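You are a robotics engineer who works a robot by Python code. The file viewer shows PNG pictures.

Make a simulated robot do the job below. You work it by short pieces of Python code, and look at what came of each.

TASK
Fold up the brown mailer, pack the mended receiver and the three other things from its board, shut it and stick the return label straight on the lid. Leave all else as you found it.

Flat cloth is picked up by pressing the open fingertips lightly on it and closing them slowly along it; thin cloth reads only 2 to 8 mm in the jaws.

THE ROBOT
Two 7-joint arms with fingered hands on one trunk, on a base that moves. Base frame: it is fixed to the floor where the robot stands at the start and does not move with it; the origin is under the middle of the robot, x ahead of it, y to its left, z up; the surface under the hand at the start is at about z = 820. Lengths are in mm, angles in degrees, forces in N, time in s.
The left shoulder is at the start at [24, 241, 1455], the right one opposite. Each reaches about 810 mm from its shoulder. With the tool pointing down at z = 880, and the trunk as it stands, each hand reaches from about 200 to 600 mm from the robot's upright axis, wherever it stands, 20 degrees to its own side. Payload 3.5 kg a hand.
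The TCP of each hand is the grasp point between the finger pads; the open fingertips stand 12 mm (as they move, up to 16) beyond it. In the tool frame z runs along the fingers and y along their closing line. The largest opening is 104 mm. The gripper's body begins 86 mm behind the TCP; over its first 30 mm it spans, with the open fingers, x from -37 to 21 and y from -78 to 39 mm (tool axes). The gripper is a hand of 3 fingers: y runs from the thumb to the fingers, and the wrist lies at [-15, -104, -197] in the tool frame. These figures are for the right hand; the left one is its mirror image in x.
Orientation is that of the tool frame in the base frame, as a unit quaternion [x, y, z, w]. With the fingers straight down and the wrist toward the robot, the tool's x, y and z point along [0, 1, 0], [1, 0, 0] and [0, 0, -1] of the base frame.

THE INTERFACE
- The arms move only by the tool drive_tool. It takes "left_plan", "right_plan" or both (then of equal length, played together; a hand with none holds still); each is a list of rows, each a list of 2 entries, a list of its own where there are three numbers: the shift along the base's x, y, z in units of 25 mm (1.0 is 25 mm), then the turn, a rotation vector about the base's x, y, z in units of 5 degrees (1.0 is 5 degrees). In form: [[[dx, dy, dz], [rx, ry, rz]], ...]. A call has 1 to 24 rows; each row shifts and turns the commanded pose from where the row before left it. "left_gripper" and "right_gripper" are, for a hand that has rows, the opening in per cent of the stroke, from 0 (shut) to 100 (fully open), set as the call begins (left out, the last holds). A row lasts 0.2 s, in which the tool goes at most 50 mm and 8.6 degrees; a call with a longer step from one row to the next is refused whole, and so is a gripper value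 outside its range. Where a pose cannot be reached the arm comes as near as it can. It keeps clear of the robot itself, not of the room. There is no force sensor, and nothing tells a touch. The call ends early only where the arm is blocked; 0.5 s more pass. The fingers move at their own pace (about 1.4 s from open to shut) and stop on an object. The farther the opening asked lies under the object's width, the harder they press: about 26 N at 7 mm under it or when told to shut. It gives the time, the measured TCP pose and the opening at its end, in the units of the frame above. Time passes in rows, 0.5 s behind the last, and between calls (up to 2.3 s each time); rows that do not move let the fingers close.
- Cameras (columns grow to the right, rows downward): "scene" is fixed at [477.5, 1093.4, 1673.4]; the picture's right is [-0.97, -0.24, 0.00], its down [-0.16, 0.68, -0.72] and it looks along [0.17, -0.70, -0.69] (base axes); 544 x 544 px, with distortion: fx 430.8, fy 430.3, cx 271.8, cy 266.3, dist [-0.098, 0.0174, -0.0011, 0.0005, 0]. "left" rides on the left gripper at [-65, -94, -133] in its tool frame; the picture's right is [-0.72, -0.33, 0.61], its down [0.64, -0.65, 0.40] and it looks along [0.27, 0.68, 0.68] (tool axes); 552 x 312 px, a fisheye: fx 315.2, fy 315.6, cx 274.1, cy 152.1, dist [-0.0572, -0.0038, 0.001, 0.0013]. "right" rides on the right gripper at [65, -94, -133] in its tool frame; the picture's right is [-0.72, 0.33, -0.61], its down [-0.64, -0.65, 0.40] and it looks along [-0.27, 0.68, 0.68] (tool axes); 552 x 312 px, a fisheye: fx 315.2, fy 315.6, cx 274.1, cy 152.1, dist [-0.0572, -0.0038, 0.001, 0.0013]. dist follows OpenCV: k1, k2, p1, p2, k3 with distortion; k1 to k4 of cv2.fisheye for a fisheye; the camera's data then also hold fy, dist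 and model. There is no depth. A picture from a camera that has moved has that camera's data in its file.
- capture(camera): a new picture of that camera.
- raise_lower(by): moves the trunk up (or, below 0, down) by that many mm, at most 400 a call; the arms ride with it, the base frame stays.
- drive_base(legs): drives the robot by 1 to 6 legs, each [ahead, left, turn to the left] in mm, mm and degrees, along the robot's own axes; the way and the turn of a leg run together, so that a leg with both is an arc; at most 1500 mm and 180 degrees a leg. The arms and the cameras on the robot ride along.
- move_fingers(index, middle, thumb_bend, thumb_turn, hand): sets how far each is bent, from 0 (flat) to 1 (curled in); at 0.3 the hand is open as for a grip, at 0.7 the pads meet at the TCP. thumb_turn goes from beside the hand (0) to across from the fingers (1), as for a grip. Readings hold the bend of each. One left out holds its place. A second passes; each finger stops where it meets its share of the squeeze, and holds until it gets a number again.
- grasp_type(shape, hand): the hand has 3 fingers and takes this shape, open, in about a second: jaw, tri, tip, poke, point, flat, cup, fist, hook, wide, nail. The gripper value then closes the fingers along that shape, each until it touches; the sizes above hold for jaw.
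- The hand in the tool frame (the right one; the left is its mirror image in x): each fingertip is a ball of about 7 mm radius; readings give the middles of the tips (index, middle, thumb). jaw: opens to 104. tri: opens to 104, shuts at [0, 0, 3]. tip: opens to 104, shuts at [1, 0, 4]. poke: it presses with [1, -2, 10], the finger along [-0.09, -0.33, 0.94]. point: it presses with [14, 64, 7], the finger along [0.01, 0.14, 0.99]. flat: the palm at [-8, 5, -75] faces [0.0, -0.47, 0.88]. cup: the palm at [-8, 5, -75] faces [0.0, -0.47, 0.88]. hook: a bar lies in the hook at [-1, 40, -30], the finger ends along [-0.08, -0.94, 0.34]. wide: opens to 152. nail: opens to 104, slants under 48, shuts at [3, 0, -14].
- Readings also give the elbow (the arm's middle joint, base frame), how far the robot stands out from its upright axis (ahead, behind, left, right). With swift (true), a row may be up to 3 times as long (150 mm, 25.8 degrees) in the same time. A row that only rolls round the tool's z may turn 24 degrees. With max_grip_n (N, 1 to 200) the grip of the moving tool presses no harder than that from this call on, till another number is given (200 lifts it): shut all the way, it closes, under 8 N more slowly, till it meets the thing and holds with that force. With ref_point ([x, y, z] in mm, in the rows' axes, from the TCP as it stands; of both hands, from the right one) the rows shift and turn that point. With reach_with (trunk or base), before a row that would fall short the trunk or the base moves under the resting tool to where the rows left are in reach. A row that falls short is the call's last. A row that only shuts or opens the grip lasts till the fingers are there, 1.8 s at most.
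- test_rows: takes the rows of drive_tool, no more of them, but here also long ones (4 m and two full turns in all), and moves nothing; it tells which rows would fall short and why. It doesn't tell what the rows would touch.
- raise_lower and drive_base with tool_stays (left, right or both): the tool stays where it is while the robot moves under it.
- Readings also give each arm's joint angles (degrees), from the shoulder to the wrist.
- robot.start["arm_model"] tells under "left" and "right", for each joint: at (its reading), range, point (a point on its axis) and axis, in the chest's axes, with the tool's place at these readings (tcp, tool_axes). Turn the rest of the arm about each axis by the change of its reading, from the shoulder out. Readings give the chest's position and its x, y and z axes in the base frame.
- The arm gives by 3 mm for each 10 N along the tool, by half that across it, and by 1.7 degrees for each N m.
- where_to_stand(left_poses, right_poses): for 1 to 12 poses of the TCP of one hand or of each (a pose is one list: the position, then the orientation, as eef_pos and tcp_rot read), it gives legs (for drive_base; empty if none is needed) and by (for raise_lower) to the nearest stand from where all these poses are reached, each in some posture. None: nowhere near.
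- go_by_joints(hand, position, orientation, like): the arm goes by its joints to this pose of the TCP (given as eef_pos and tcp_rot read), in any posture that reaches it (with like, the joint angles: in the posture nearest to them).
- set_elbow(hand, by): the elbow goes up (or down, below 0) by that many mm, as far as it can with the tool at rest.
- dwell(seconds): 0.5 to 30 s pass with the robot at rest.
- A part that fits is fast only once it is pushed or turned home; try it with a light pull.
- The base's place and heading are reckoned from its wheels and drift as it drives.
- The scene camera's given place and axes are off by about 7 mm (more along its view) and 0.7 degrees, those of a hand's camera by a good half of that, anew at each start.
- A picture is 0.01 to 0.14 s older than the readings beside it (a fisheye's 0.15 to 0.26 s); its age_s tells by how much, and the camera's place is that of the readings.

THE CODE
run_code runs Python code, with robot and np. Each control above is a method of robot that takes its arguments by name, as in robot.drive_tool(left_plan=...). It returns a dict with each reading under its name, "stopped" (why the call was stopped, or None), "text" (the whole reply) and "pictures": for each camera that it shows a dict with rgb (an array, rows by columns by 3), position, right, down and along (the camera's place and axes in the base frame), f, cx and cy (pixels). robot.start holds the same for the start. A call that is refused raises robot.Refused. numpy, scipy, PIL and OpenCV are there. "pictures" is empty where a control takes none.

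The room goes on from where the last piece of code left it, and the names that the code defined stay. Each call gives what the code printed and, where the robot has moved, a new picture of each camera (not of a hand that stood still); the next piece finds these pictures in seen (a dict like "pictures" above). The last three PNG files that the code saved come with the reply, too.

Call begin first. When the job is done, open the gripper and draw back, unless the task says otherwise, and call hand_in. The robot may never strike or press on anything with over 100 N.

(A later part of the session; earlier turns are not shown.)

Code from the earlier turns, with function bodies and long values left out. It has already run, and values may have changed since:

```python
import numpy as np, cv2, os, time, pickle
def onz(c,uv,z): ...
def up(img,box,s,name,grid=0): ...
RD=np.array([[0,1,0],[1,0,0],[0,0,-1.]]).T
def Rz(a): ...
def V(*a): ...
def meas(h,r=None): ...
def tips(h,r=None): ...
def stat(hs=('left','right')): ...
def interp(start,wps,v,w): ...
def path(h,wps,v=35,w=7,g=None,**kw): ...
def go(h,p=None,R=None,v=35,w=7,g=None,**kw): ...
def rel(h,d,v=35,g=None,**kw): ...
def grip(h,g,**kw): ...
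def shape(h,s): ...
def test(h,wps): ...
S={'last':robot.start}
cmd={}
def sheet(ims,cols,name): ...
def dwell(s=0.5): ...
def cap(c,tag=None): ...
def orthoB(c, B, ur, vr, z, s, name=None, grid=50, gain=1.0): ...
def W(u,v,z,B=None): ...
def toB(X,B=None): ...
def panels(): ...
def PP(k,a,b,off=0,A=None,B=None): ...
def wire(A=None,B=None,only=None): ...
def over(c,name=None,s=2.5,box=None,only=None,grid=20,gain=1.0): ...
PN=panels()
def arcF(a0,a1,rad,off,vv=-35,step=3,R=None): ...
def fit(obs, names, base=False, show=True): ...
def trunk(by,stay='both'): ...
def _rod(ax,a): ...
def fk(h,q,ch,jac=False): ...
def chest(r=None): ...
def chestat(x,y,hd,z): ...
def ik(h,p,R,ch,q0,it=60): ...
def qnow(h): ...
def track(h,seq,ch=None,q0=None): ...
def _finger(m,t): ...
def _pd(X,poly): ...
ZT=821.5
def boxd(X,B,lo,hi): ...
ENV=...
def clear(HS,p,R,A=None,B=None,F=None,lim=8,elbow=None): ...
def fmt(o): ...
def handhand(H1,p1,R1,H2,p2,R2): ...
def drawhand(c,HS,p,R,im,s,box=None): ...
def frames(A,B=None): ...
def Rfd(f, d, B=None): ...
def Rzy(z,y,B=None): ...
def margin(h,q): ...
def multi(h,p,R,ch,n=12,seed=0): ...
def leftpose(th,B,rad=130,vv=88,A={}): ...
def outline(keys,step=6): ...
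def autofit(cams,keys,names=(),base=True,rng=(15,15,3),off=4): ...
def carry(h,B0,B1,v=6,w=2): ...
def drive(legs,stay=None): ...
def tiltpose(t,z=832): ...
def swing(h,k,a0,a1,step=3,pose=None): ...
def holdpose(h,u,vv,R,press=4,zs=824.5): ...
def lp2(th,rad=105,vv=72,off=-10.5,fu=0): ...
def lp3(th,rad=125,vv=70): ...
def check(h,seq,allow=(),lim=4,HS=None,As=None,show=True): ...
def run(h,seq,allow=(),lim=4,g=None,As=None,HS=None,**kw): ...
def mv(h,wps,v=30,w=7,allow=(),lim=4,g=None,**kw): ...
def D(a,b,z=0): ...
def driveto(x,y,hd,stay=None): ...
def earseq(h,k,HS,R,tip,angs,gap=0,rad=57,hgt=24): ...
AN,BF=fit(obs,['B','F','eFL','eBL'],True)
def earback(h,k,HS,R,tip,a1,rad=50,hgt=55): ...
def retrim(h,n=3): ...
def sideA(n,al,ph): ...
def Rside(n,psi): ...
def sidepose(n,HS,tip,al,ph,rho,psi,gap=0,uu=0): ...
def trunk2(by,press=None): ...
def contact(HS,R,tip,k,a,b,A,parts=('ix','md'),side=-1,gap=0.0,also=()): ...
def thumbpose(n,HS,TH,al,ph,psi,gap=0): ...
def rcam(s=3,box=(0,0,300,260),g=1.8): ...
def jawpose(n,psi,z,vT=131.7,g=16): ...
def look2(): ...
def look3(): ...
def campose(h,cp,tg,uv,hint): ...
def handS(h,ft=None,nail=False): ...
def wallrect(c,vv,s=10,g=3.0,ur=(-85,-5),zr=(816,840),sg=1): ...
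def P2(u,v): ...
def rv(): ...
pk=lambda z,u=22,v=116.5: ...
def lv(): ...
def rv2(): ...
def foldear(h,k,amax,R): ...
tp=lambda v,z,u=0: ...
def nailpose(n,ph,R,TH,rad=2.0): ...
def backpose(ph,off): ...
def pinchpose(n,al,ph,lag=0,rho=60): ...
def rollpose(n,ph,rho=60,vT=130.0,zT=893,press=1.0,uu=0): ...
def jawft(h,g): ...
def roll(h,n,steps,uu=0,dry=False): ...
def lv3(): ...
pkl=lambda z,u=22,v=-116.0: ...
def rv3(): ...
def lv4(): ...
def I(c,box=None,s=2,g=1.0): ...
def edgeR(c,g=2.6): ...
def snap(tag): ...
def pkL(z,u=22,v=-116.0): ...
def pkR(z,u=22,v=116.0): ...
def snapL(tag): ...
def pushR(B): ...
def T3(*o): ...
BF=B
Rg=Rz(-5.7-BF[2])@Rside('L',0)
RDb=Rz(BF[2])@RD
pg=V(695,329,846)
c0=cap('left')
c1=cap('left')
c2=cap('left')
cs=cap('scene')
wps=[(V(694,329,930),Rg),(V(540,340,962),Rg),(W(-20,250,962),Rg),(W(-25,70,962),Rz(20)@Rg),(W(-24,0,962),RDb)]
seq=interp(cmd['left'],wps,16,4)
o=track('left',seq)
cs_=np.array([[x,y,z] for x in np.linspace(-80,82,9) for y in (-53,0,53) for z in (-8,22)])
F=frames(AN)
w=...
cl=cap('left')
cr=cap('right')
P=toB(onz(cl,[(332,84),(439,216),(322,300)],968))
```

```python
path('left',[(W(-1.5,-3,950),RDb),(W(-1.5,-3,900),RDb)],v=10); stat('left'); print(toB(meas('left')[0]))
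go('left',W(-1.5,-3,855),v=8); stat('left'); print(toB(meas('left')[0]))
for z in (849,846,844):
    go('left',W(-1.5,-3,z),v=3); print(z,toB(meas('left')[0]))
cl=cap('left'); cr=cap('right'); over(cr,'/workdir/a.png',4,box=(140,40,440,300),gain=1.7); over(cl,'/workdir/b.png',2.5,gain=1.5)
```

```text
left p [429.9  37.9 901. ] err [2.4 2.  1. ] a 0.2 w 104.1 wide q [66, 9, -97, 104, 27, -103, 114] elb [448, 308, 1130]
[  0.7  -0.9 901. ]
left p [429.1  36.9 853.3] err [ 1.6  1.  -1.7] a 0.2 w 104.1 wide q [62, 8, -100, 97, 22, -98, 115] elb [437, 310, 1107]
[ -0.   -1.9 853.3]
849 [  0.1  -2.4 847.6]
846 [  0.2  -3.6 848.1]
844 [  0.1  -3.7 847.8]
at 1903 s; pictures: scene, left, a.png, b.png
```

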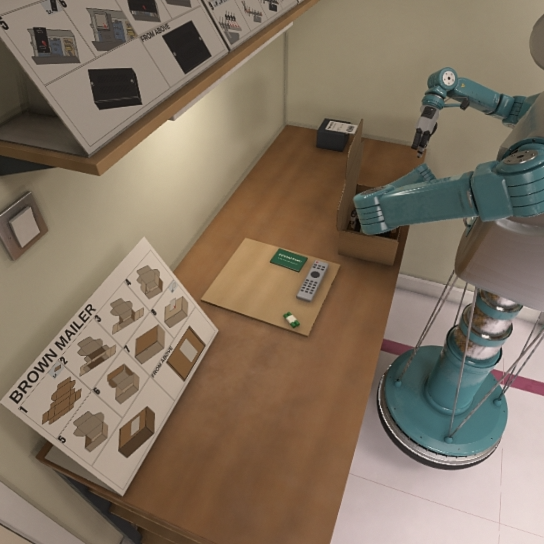

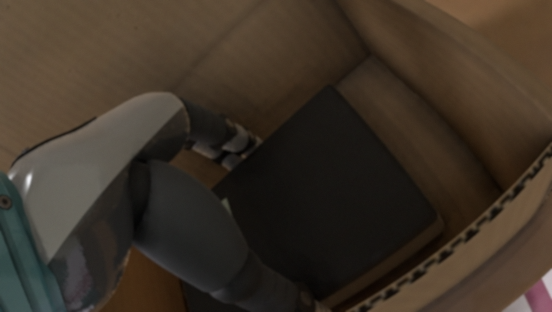

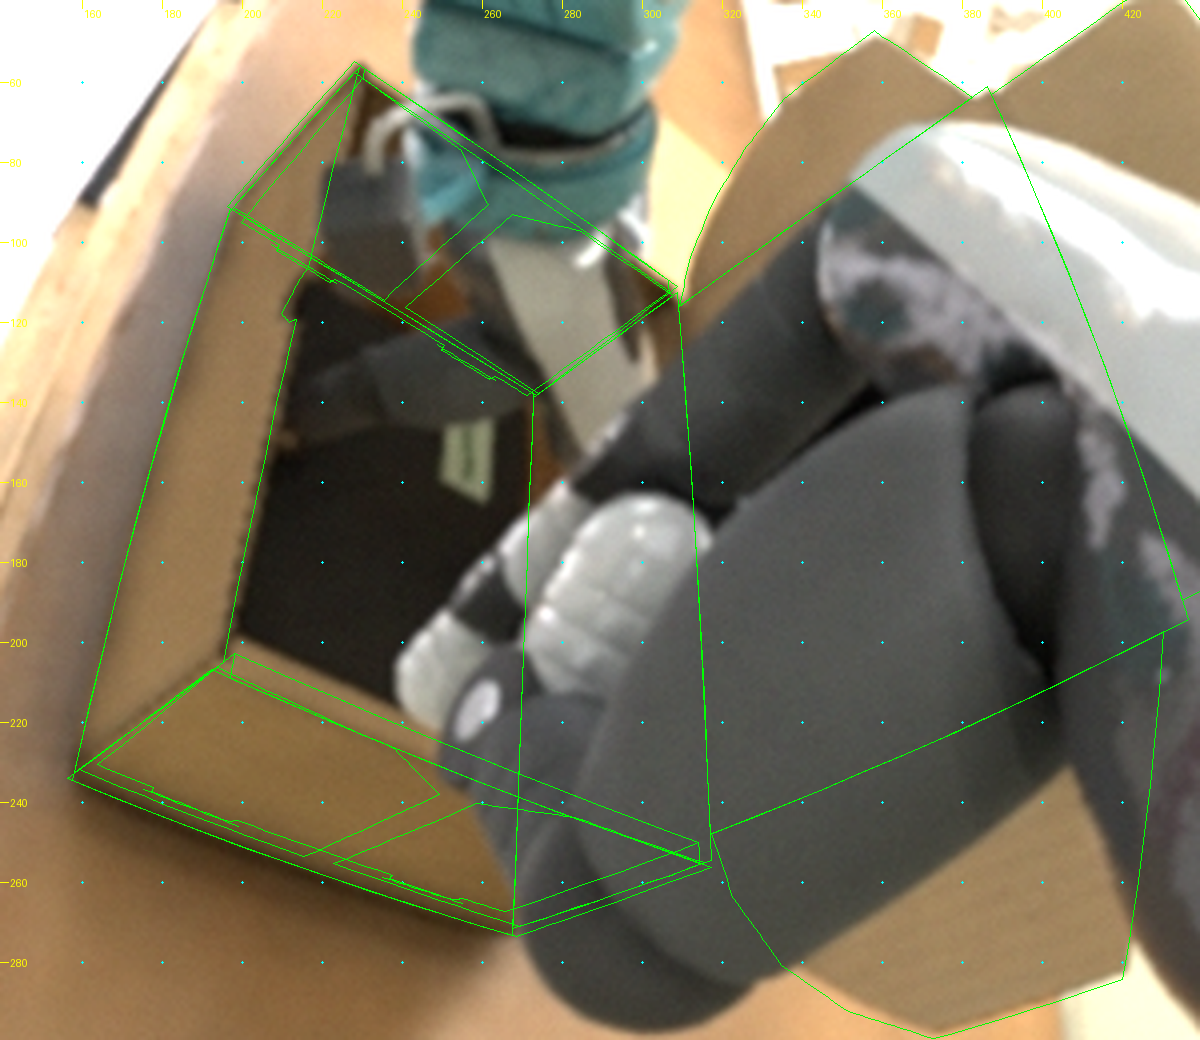

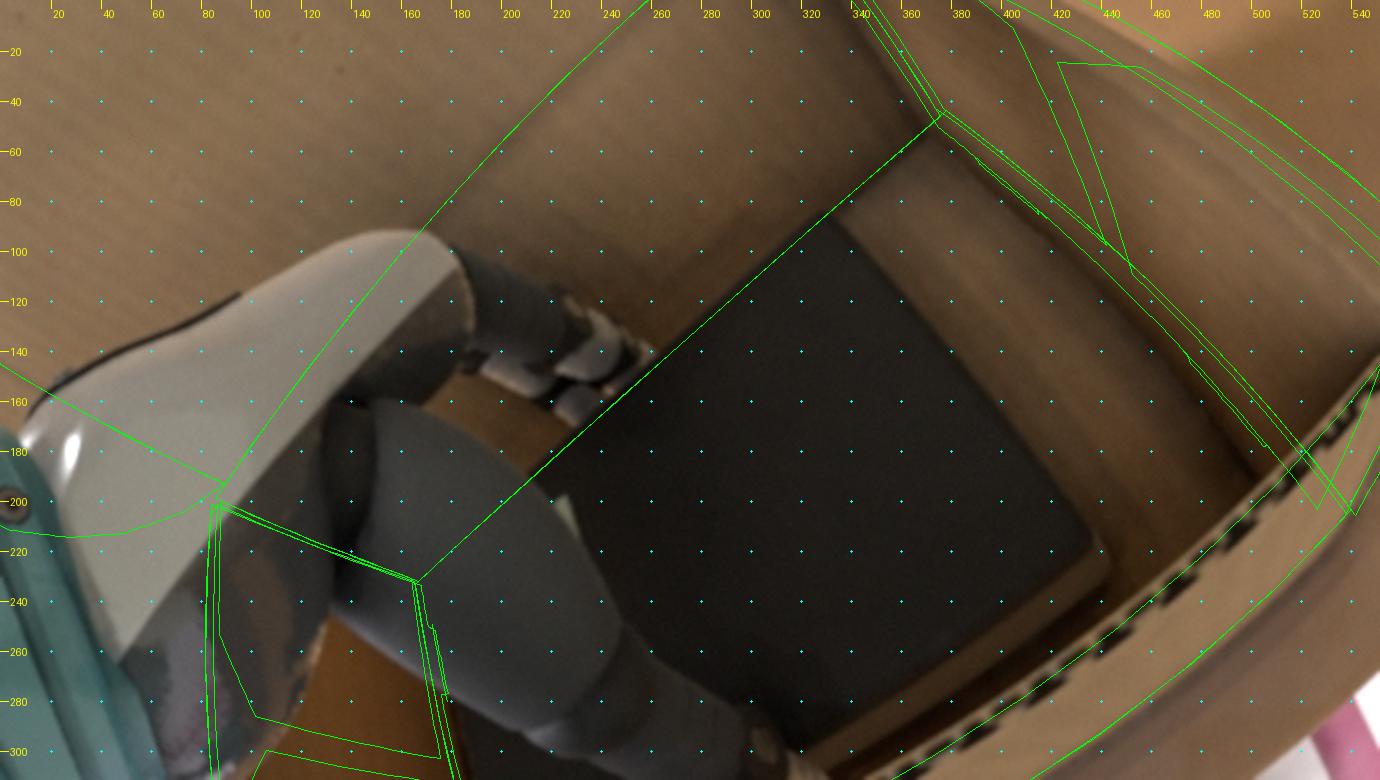

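```python
go('left',W(-2,-3,847),v=3)
grip('left',74); stat('left'); print(toB(tips('left')))
go('left',W(-2,-3,880),v=6)
grip('left',55)
go('left',W(-5,-3,950),v=15)
cl=cap('left'); cr=cap('right'); over(cr,'/workdir/a.png',4,box=(140,40,440,300),gain=1.7); over(cl,'/workdir/b.png',2.5,gain=1.7)
```

```text
left p [428.1  38.9 847.8] err [1.1 2.9 0.8] a 0.1 w 114.4 wide q [62, 8, -101, 97, 22, -96, 116] elb [436, 311, 1107]
[[ 62.2  -6.8 848.2]
 [ 62.5  11.4 845.8]
 [-65.4  -0.3 848. ]]
at 1909 s; pictures: scene, left, a.png, b.png
```

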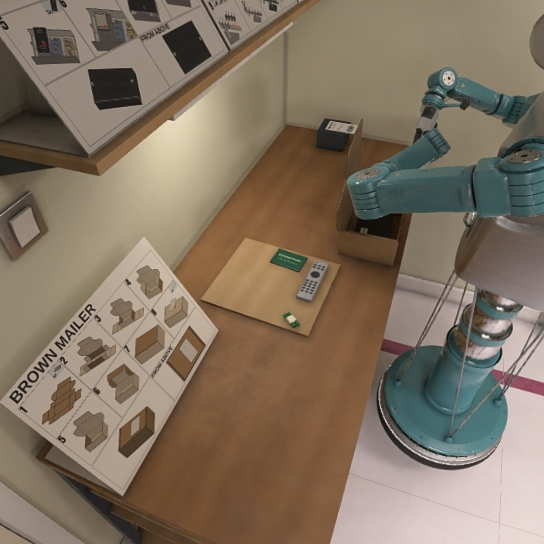

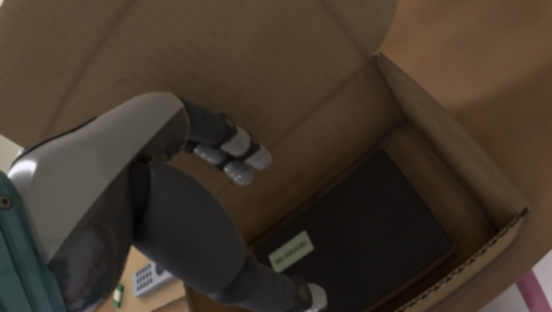

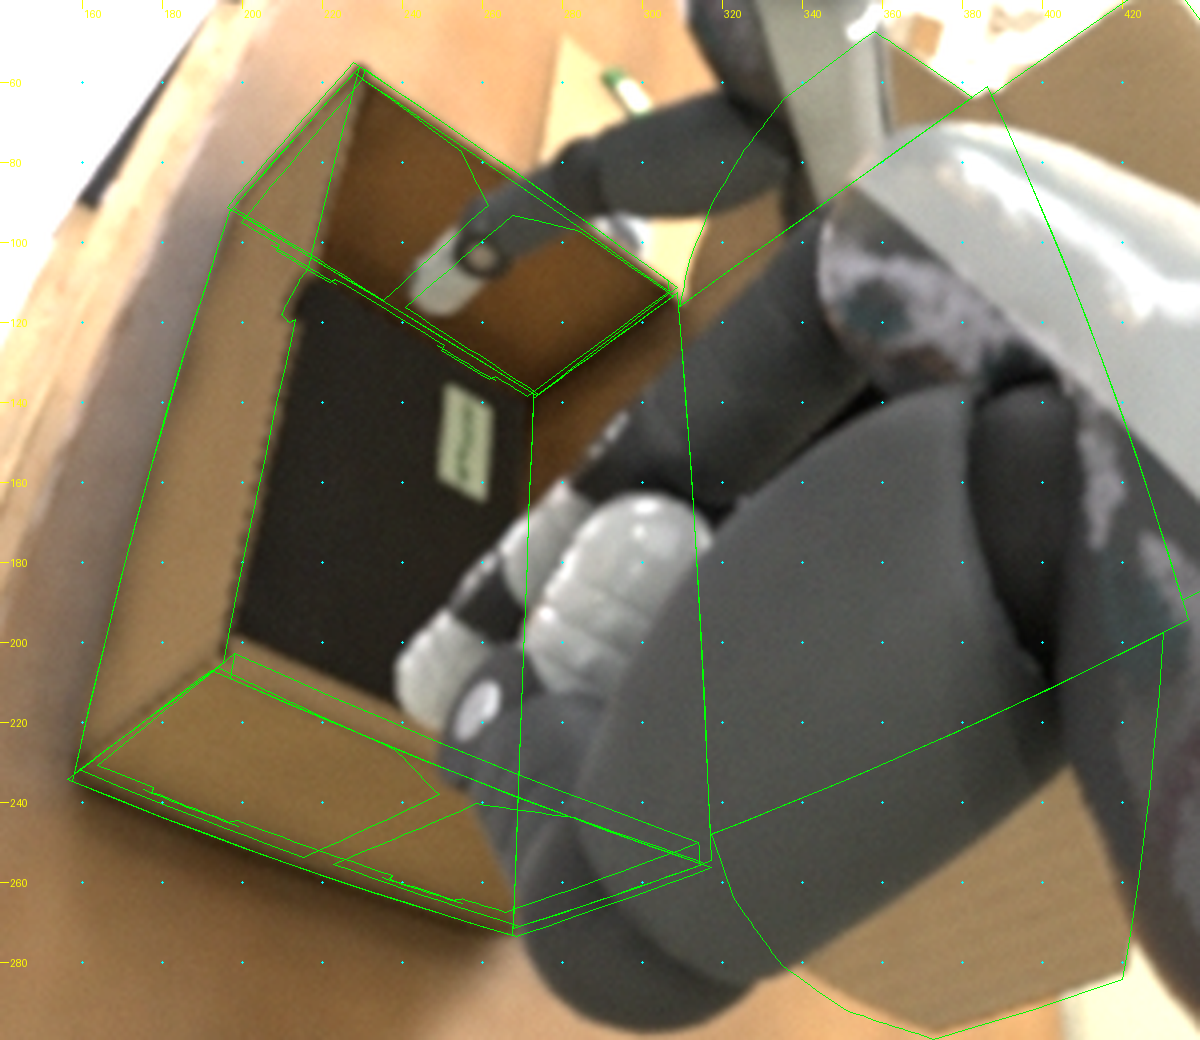

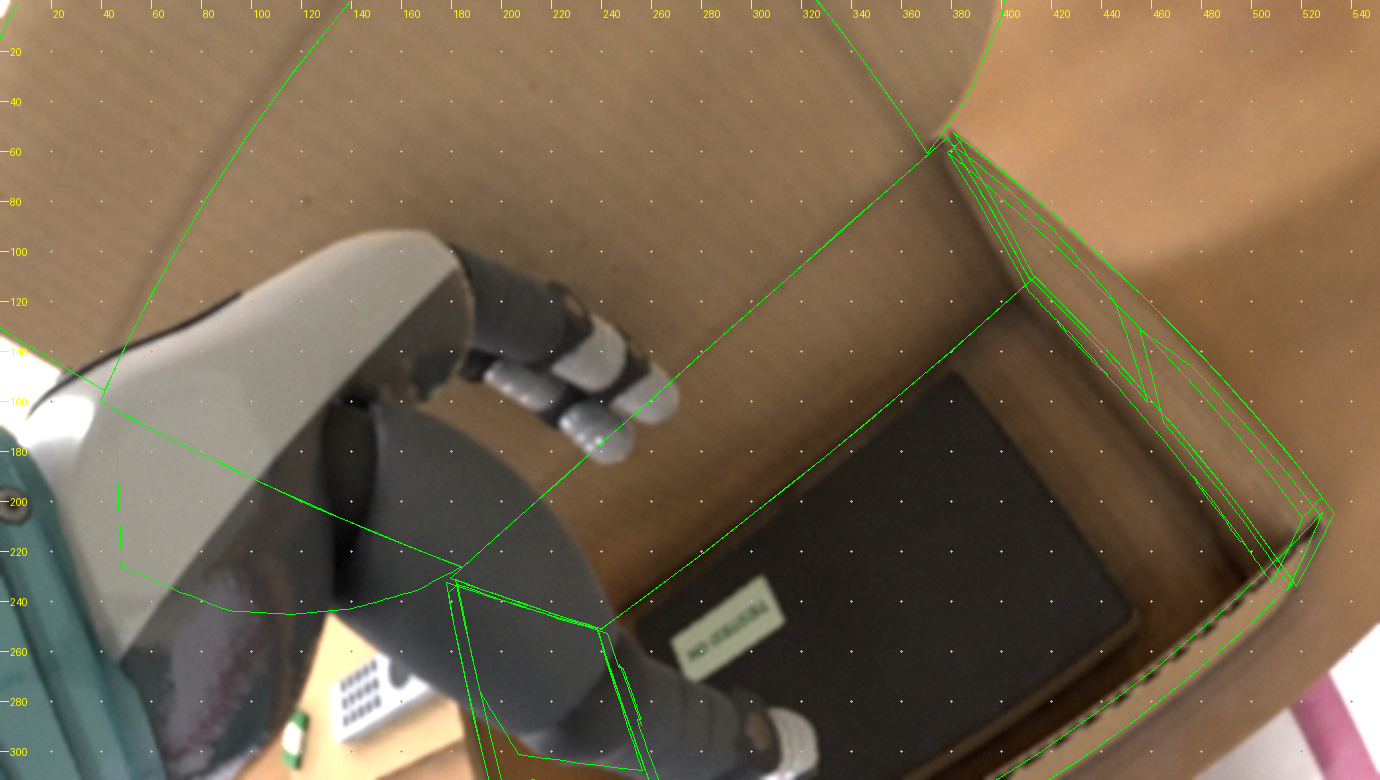

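```python
P=toB(onz(cl,[(382,147),(453,244),(252,250)],854.5)); print(P)
ENV['recv']=(BF,(-55,-77,824),(50,79,855))
r=trunk(80); print(S['last']['chest position']); stat()
Rr=Rz(-9.5)@RD
wps=[(W(-20,0,955),RDb),(W(-10,150,955),RDb),(W(10,280,950),Rr),(V(568.5,295,930),Rr),(V(568.5,295,842),Rr)]
print(test('left',wps))
seq=interp(cmd['left'],wps,30,7); o=track('left',seq)
for (p,R),(q,e,P) in list(zip(seq,o))[::3]: print(toB(p),q.round(),round(e),toB(P[3]).round())
HSj60=handS('left',[[-6,38,4],[11,38,4],[0,-39,3]])
print(check('left',seq,HS=HSj60))
```

```text
[[ 51.8 -74.4 854.5]
 [-54.1 -74.  854.5]
 [ 51.3  83.9 854.5]]
trunk [69.6, 195.2, 1354.0] None []
[69.6, 195.2, 1354.0]
left p [425.3  36.5 950. ] err [0. 0. 0.] a 0.0 w 83.4 wide q [63, 8, -99, 98, 25, -98, 114] elb [431, 312, 1200]
right p [ 327.6 -128.7 1018.1] err [0. 0. 0.] a 0.0 w 0.0 poke q [31, 46, -34, 102, -88, 78, 118] elb [21, -272, 1168]
every row is in reach
left fingertips at the last pose, as now bent (base frame): [[616.0, 281.0, 838.0], [618.0, 298.0, 838.0], [520.0, 303.0, 840.0]]
[-20.   0. 955.] [  63.    8. -100.  101.   26. -101.  116.] 0 [ -19.  270. 1199.]
[-15.  75. 955.] [  63.   21. -103.  115.   23. -101.  119.] 0 [  -4.  339. 1206.]
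[-10. 150. 955.] [  63.   36. -105.  127.   18.  -98.  118.] 0 [  -6.  415. 1217.]
[  2. 228. 952.] [  60.   54. -107.  134.   10.  -87.  112.] 0 [ -35.  505. 1241.]
[ 37.4 276.5 945. ] [  59.   66. -104.  130.    9.  -73.  104.] 0 [ -64.  553. 1264.]
[119.8 265.8 930. ] [ 60.  60. -98. 113.  18. -62.  95.] 0 [ -46.  530. 1258.]
[119.8 265.8 842. ] [ 50.  52. -97.  97.   8. -54. 100.] 0 [ -51.  502. 1209.]
left ik 0 margin 9 hands (54, 'cam', 'ix1') | ix3/board:1 md3/board:1 th3/board:2 ix3/table:10 md3/table:10 md3/remote:10 ix3/remote:10 th3/table:10 th3/remote:11
False
at 1911 s; pictures: scene
```

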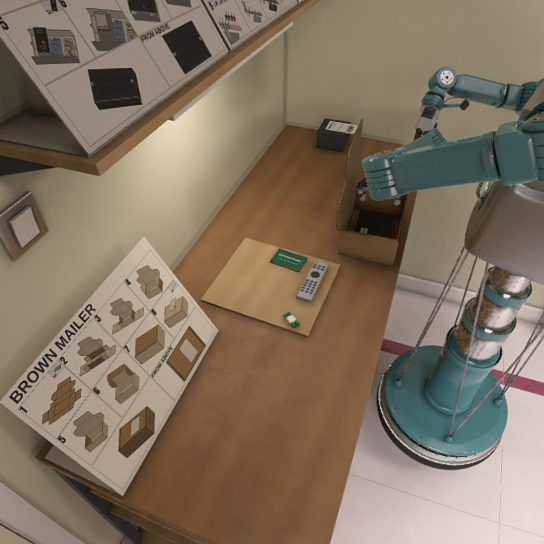

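```python
mv('left',wps[:4],v=30)
shape('left','jaw'); grip('left',60)
c0=cap('left')
mv('left',[(V(568.5,295,875),Rr)],v=15); dwell(0.5); c1=cap('left'); stat('left')
sheet([orthoB(c,V(0,0,0),(520,720),(170,390),z,3.5,None,grid=20) for c,z in ((c0,843),(c1,843),(c0,832),(c1,832))],2,'/workdir/a.png')
```

```text
left ik 0 margin 9 hands (54, 'cam', 'ix1') | 
left ik 0 margin 33 hands (340, 'cam', 'md1') | 
left p [568.6 295.9 875.1] err [0.1 0.9 0.1] a 0.3 w 62.3 jaw q [64, 54, -111, 103, 13, -55, 106] elb [438, 544, 1250]
at 1918 s; pictures: scene, left, a.png
```

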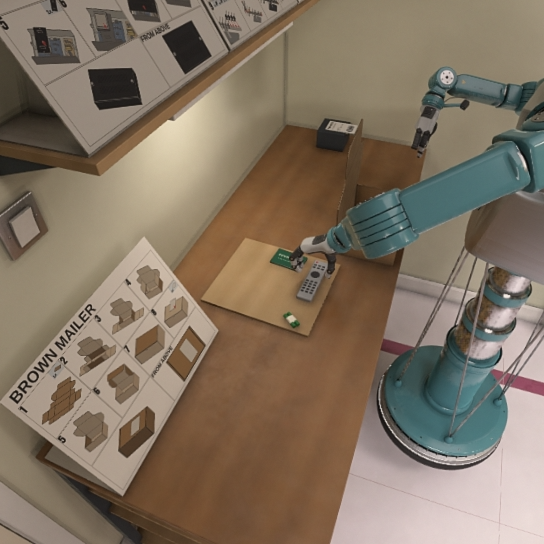

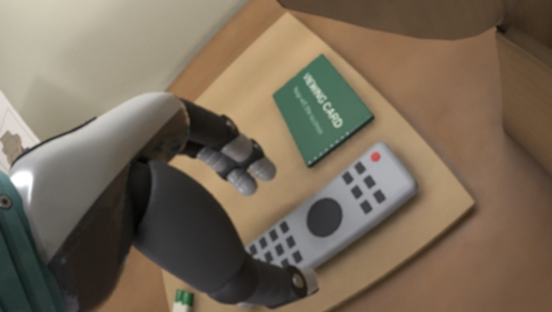

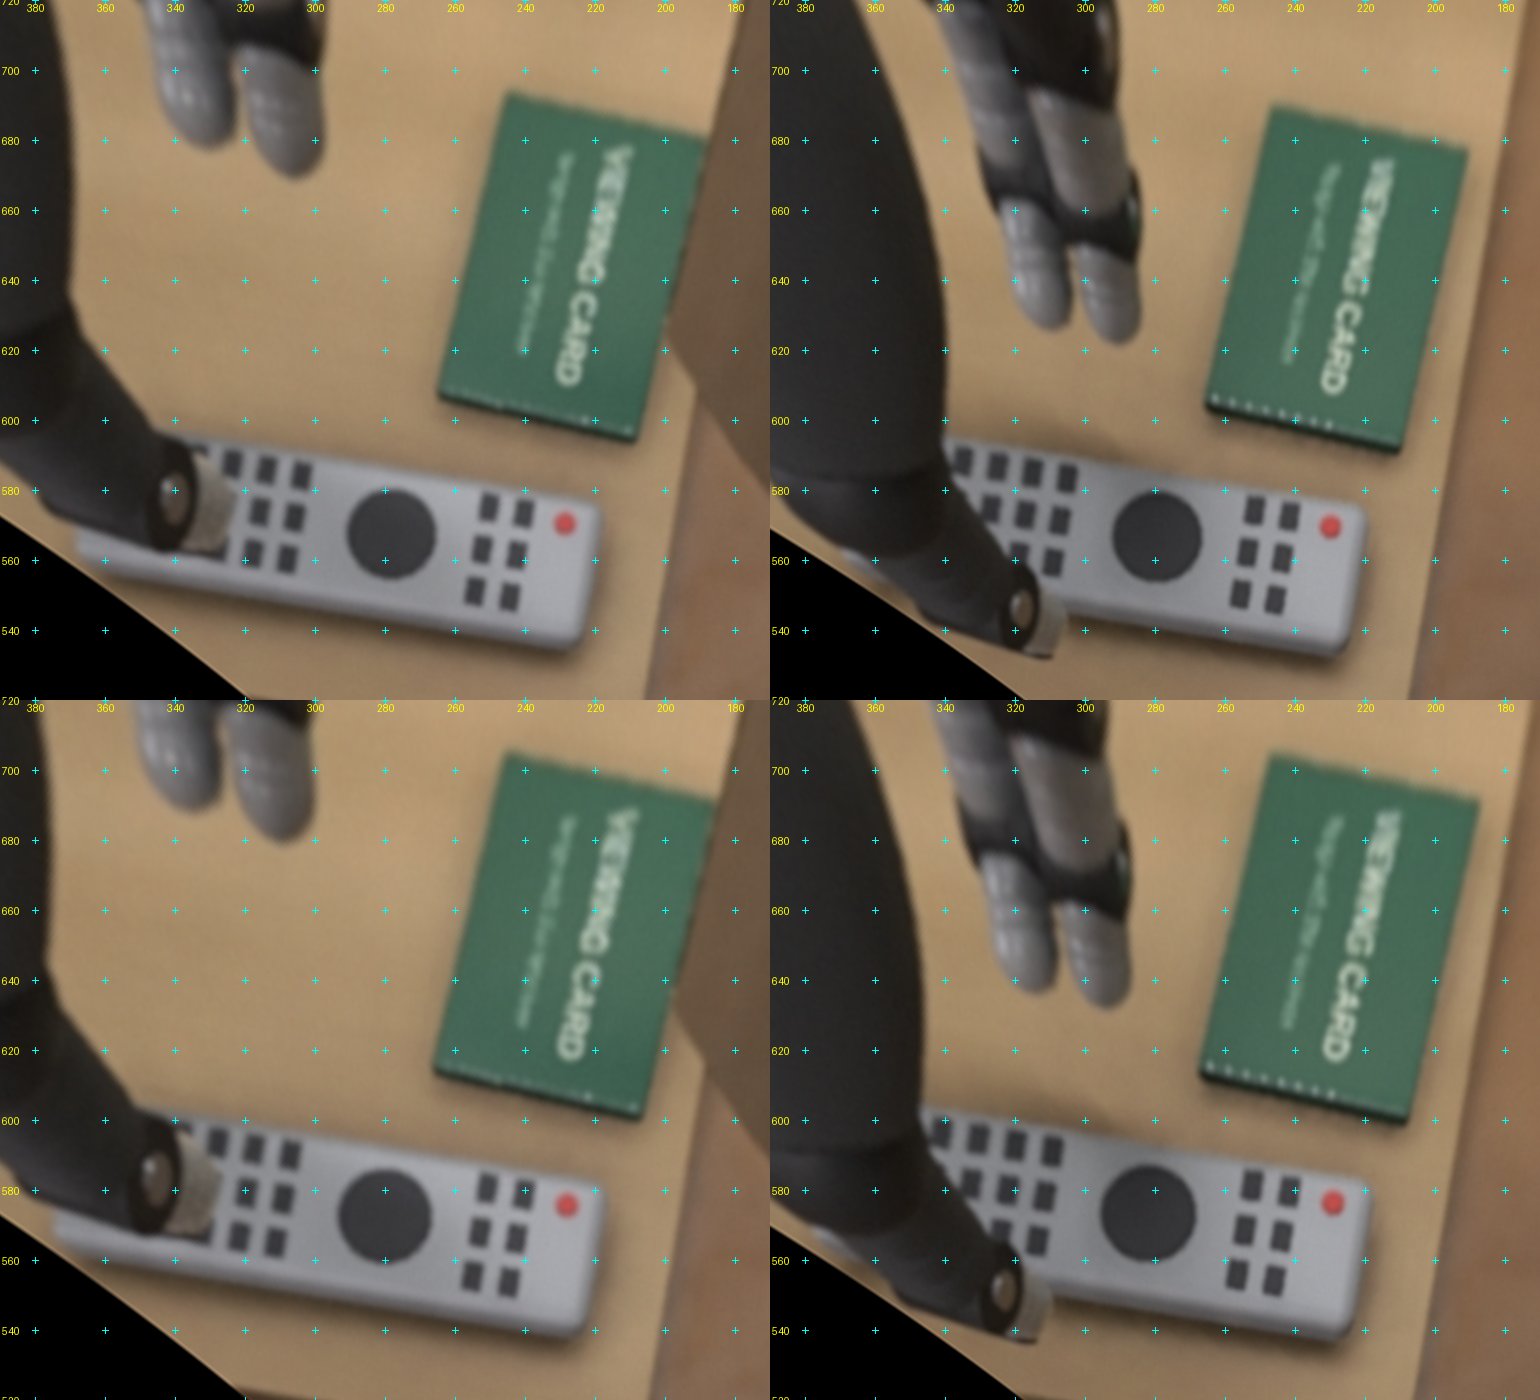

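```python
go('left',V(569.3,293,848),v=8); go('left',V(569.3,293,841.5),v=3); stat('left')
grip('left',28,max_grip_n=15); stat('left'); print(tips('left'))
rel('left',(0,0,20),v=6); c0=cap('left'); stat('left')
if S['last']['left_grip_width']>33:
    mv('left',[(V(560,295,945),Rr),(W(10,280,950),Rr),(W(-5,150,950),RDb),(W(22,2,945),RDb)],v=20,allow=('remote',))
cl=cap('left'); cr=cap('right'); stat('left')
sheet([I(c0,None,1.5),I(cl,None,1.5,1.4),I(cr,None,1.5,1.4)],2,'/workdir/a.png')
```

```text
left p [567.5 292.5 842.1] err [-1.8 -0.5  0.6] a 0.2 w 62.4 jaw q [60, 49, -112, 96, 9, -52, 110] elb [436, 526, 1232]
left p [567.2 292.5 841.8] err [-2.1 -0.5  0.3] a 0.3 w 38.6 jaw q [60, 49, -112, 96, 9, -52, 110] elb [436, 526, 1232]
[[591.4 282.5 837.9]
 [594.9 298.8 838.9]
 [541.5 297.  839.8]]
left p [569.7 293.  861. ] err [ 0.4  0.  -0.5] a 0.2 w 37.5 jaw q [62, 52, -111, 100, 11, -54, 107] elb [439, 535, 1241]
left ik 0 margin 9 hands (52, 'cam', 'ix1') | md1/lid:7 md2/lid:7 ix1/lid:10 ix2/lid:10
left p [449.3  37.8 945.7] err [-2.1 -1.4  0.7] a 0.4 w 37.5 jaw q [63, 10, -98, 94, 25, -94, 112] elb [434, 320, 1205]
at 1929 s; pictures: scene, left, a.png
```

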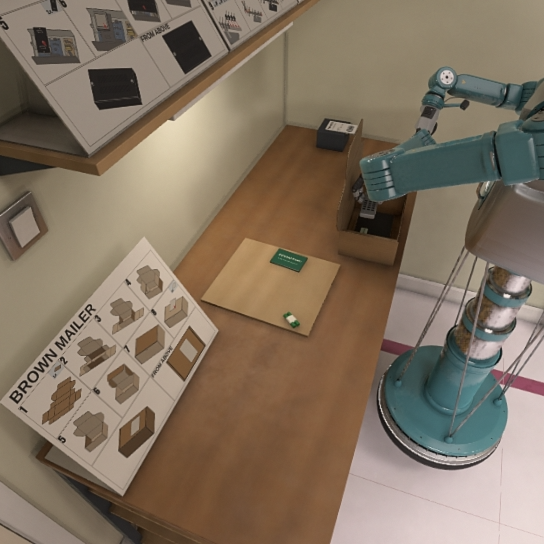

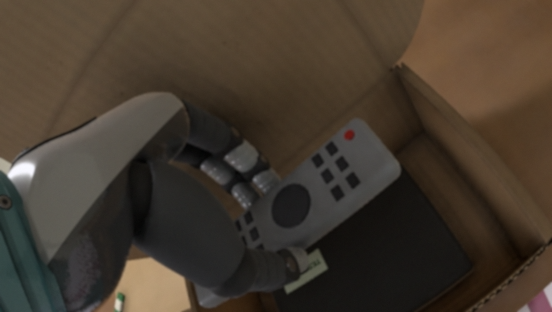

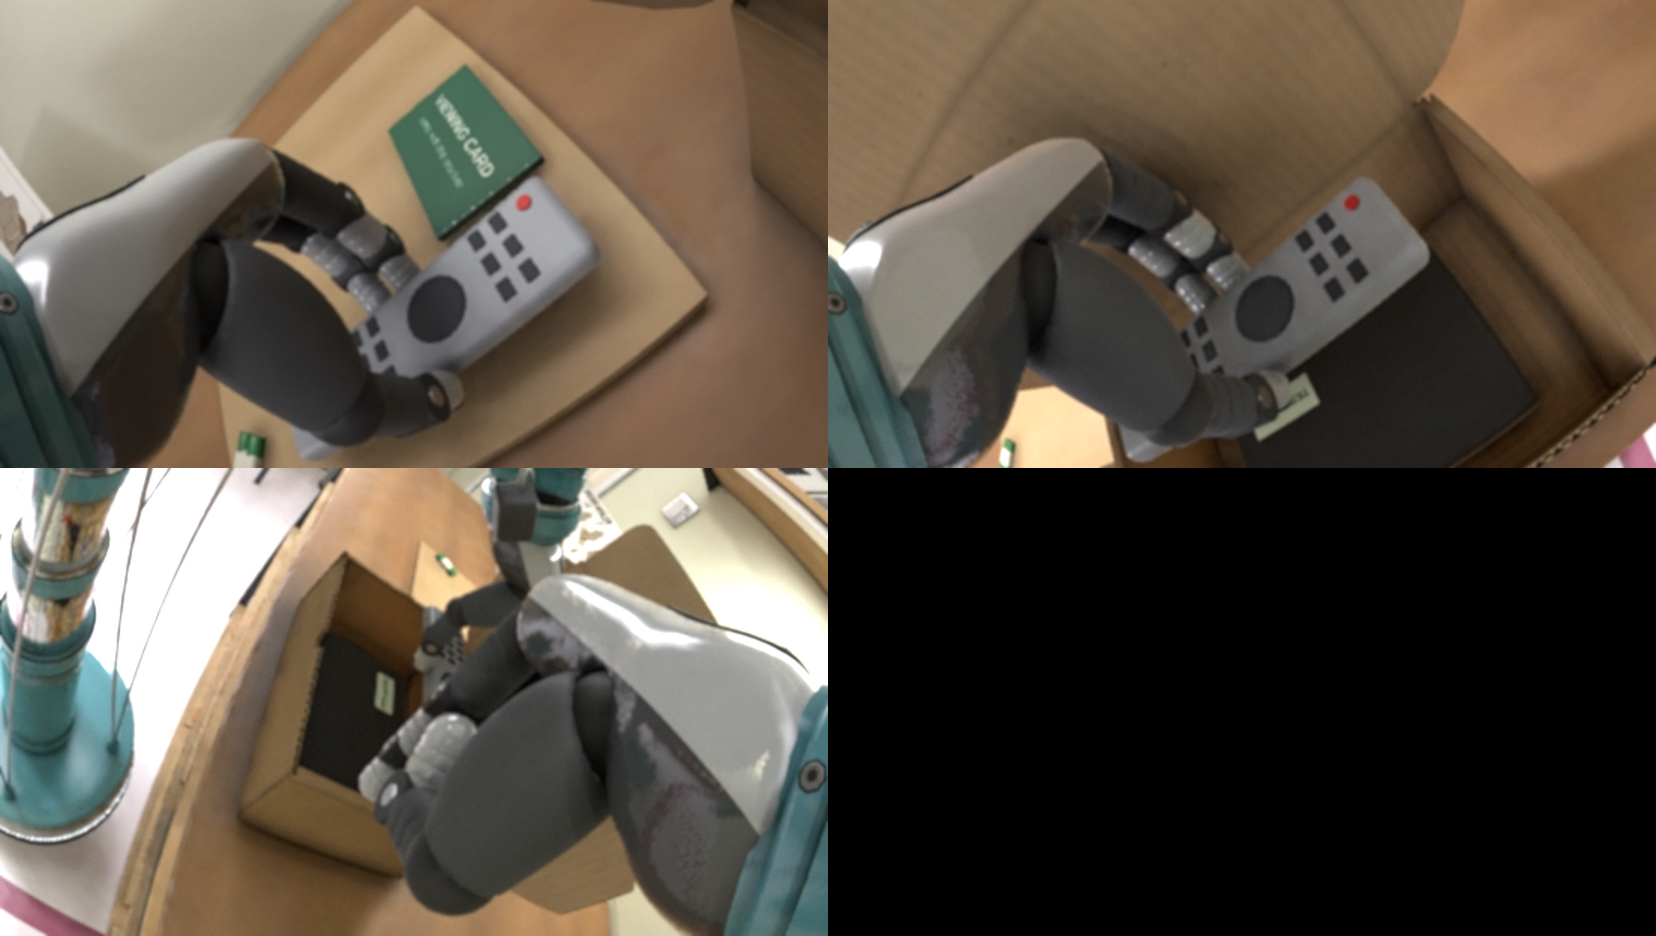

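```python
go('left',W(25,2,880),v=10)
for z in (871,868.5,866.5):
    go('left',W(25,2,z),v=3); print(z,toB(meas('left')[0]))
grip('left',45); stat('left')
go('left',W(23,2,895),v=6); go('left',W(-5,0,955),v=15)
cl=cap('left'); up(cl,None,2,'/workdir/a.png')
```

```text
871 [ 23.1   1.8 870.1]
868.5 [ 24.    2.9 869.2]
866.5 [ 24.8   2.1 867.5]
left p [453.9  39.1 867.5] err [-0.4  0.1  1. ] a 0.5 w 45.7 jaw q [57, 7, -103, 81, 20, -82, 114] elb [413, 311, 1174]
at 1938 s; pictures: scene, left, a.png
```

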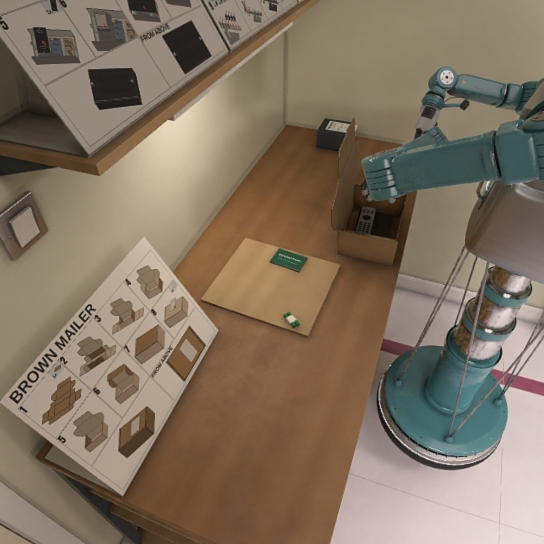

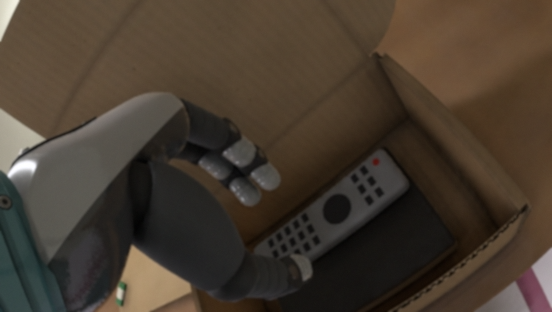

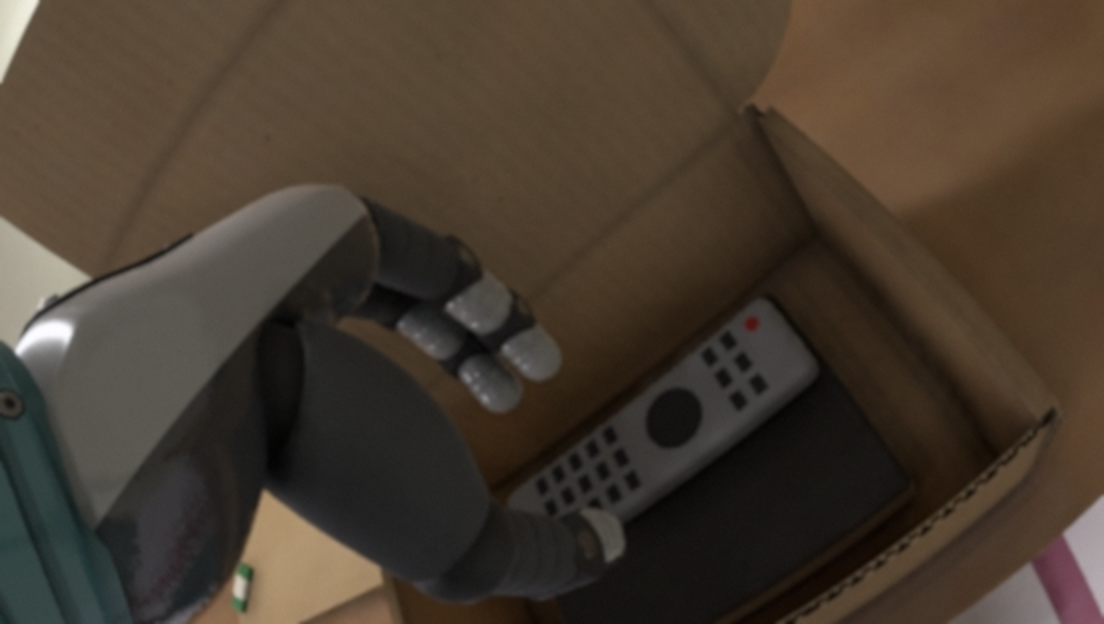

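```python
cs=cap('scene'); cr=cap('right')
over(cr,'/workdir/a.png',2.5,gain=1.5); over(cl,'/workdir/b.png',2.5,gain=1.6); over(cs,'/workdir/c.png',6,box=(310,100,420,280),gain=1.5)
```

```text
at 1938 s; pictures: a.png, b.png, c.png
```

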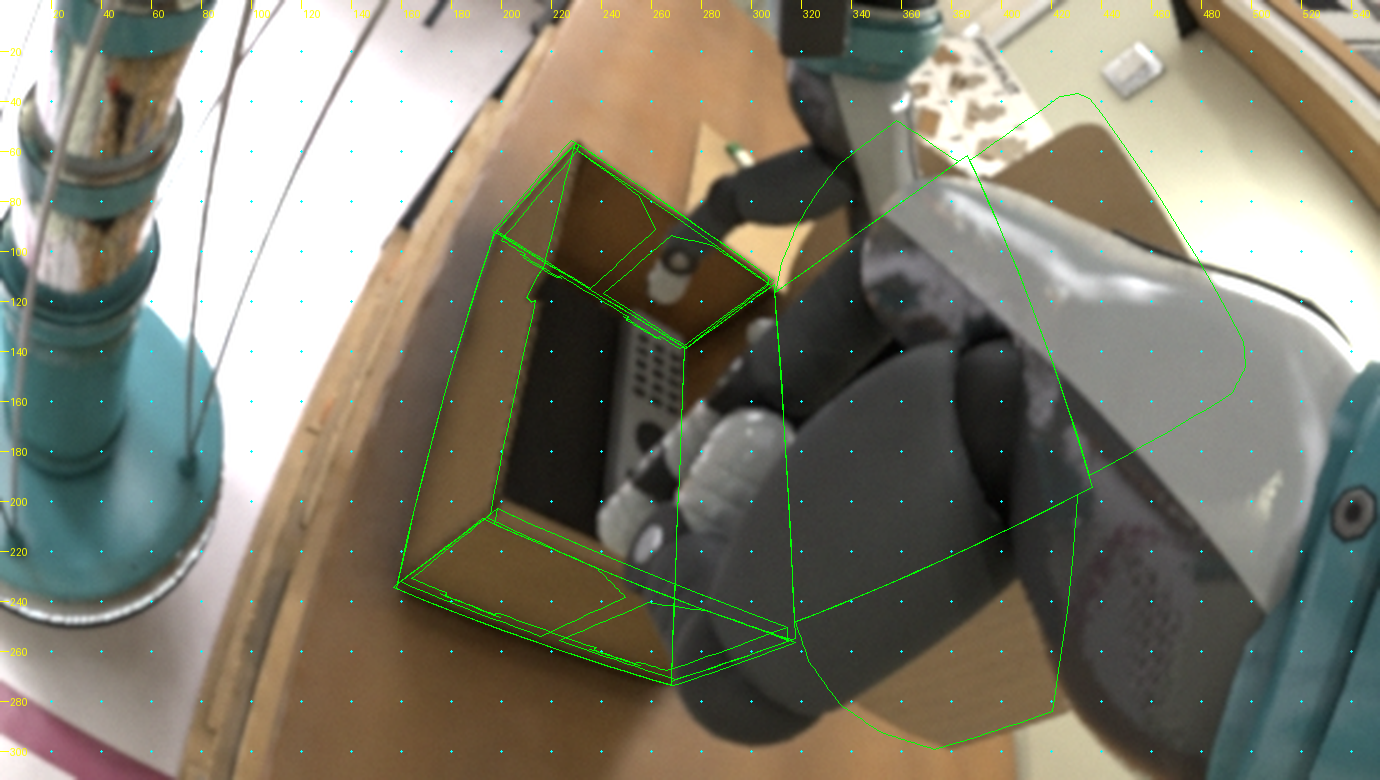

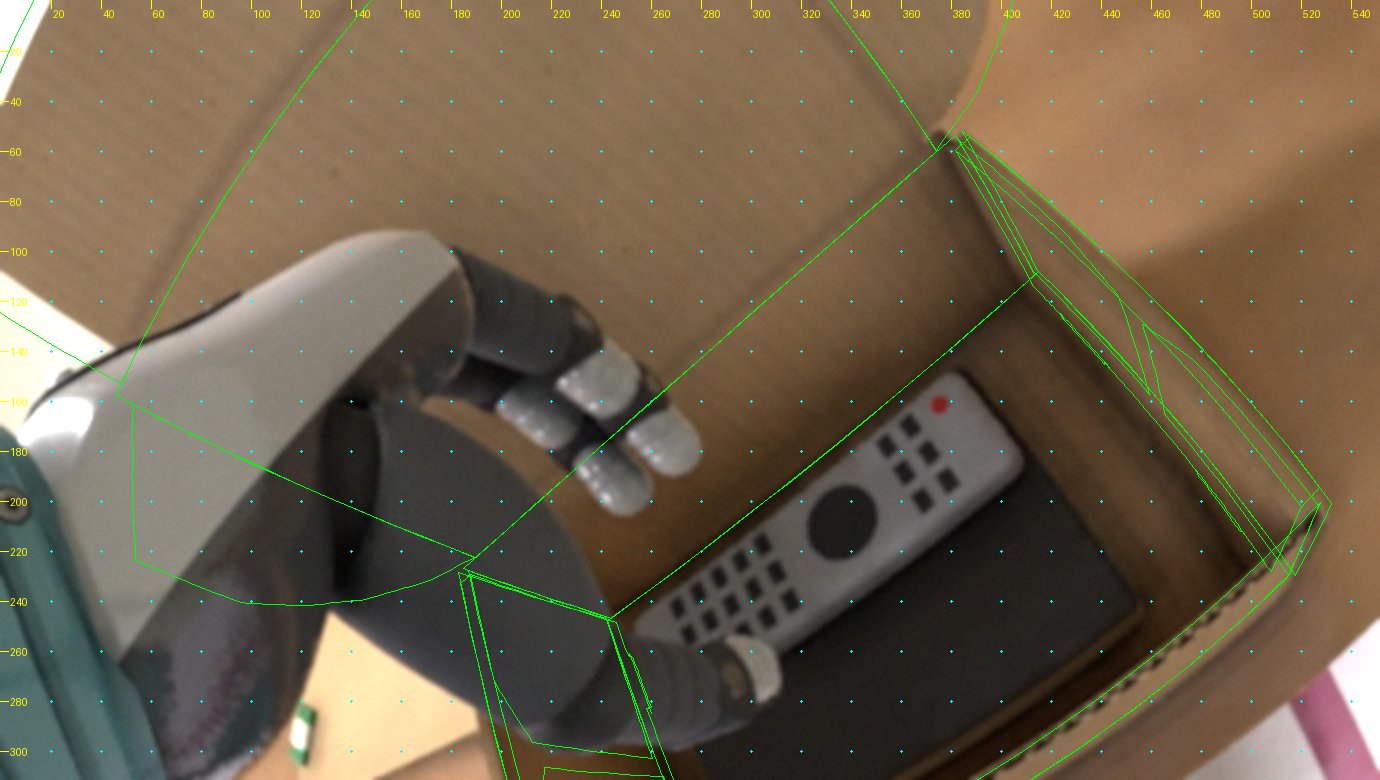

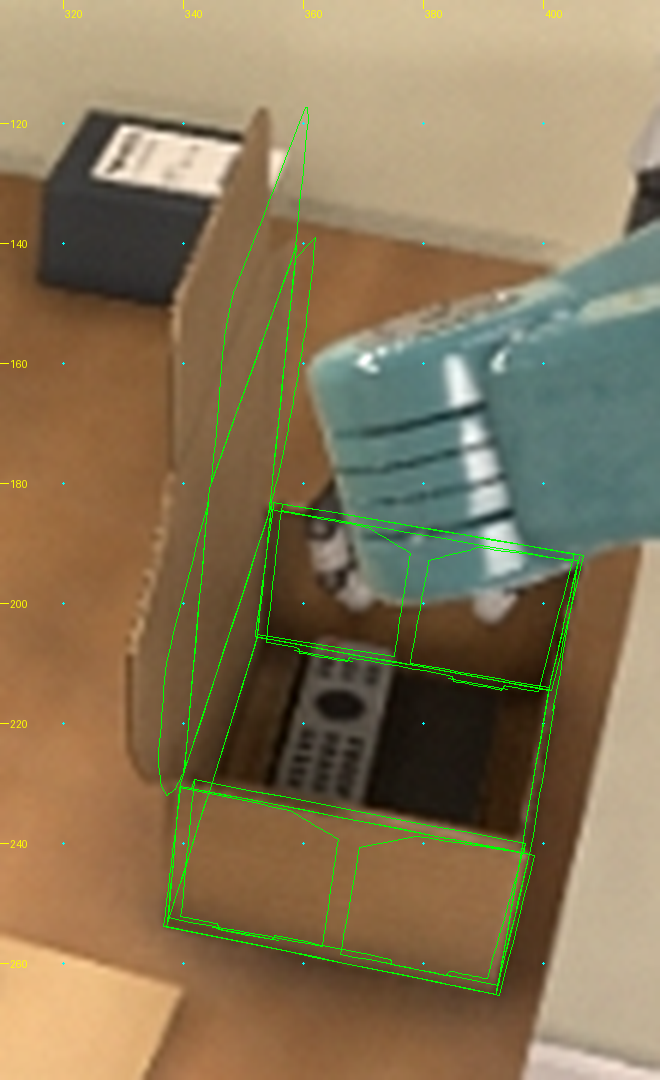

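```python
AN['B']=85.3; ENV.pop('remote'); ENV['recv']=(BF,(-55,-77,824),(52,83,855)); ENV['remote']=(BF,(5,-73,855),(46,78,869))
ENV['board']=(V(504,208,-8.8),(0,0,ZT),(298,269,828.3))
Rc=Rz(-12.6-BF[2])@Rside('L',0); pc=V(650.5,226.5,0)
wps=[(W(-15,100,960),RDb),(W(-15,270,960),Rz(-30)@RDb),(V(560,340,950),Rc),(V(650,260,920),Rc),(pc+V(0,0,880),Rc)]
print(test('left',wps))
mv('left',wps,v=30,g=72); dwell(0.5); stat('left')
c0=cap('left'); orthoB(c0,V(0,0,0),(580,720),(160,300),833.5,6,'/workdir/a.png',grid=10)
```

```text
every row is in reach
left fingertips at the last pose, as now bent (base frame): [[637.0, 197.0, 876.0], [654.0, 194.0, 876.0], [656.0, 256.0, 877.0]]
left ik 0 margin 6 hands (75, 'cam', 'ix1') | 
left p [651.2 225.3 881.4] err [ 0.7 -1.2  1.4] a 0.3 w 73.0 jaw q [64, 25, -97, 25, 140, -59, -102] elb [455, 396, 1217]
at 1946 s; pictures: scene, left, a.png
```

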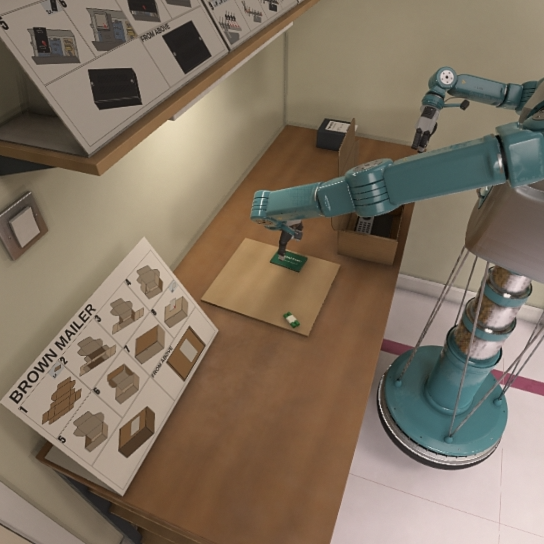

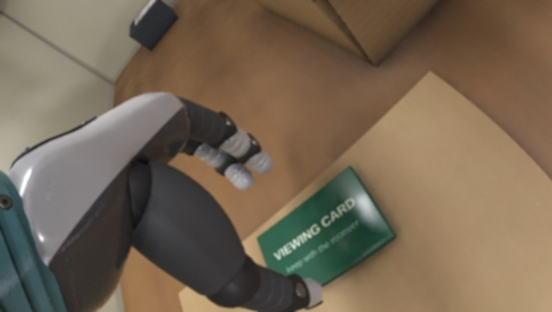

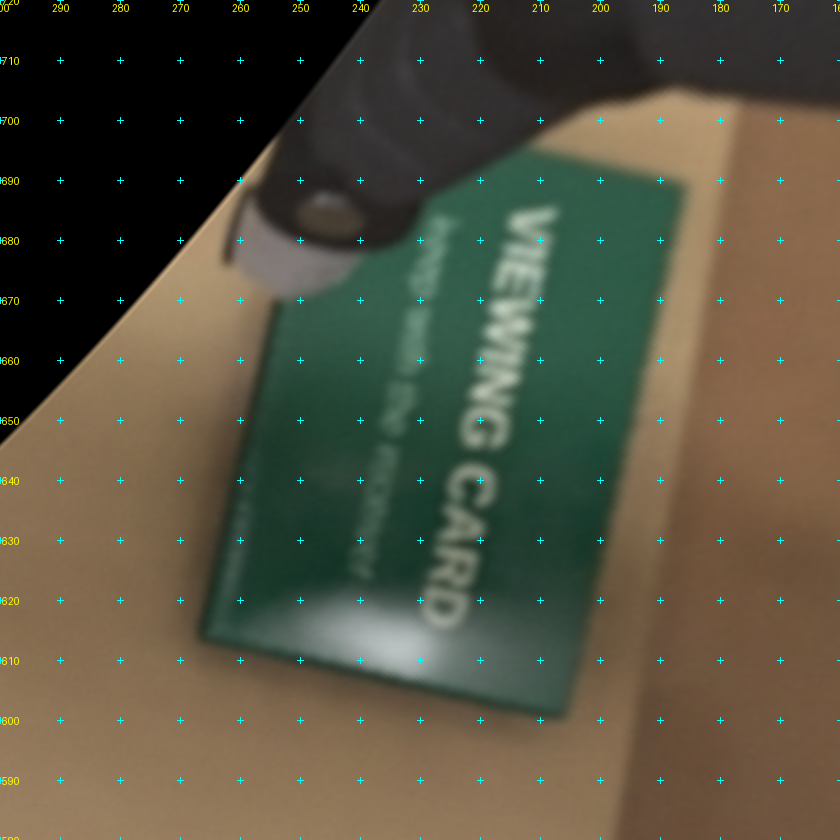

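```python
trunk(-60); stat('left')
pc=V(650,225.5,0)
go('left',pc+V(0,0,848),Rc,v=8); stat('left')
for z in (842,840,838.5):
    go('left',pc+V(0,0,z),v=2); print(z,meas('left')[0])
c0=cap('left')
grip('left',46,max_grip_n=7); stat('left'); print(tips('left'))
c1=cap('left')
rel('left',(0,0,14),v=3); stat('left'); c2=cap('left'); cs=cap('scene')
sheet([I(c,(180,90,420,312),3.2) for c in (c0,c1,c2)]+[I(cs,(250,225,340,300),8.5)],2,'/workdir/a.png')
```

```text
trunk [77.5, 191.8, 1296.5] None []
left p [651.3 225.9 881.3] err [0. 0. 0.] a 0.0 w 73.0 jaw q [74, 40, -99, 54, 132, -52, -86] elb [479, 461, 1201]
left p [649.5 226.7 847.2] err [-0.5  1.2 -0.8] a 0.4 w 73.0 jaw q [69, 35, -96, 45, 134, -54, -91] elb [473, 444, 1180]
842 [648.7 226.4 841.3]
840 [649.7 226.7 839.7]
838.5 [649.3 224.4 839.7]
left p [649.8 224.5 841.1] err [-0.2 -1.   2.6] a 0.4 w 63.7 jaw q [68, 34, -96, 43, 133, -54, -92] elb [474, 437, 1174]
[[636.1 188.2 836.9]
 [652.2 182.6 836.4]
 [658.3 263.4 838.8]]
left p [649.8 226.5 849.9] err [-0.2  1.  -2.6] a 0.4 w 48.3 jaw q [69, 36, -96, 46, 132, -54, -90] elb [476, 444, 1184]
at 1953 s; pictures: scene, left, a.png
```

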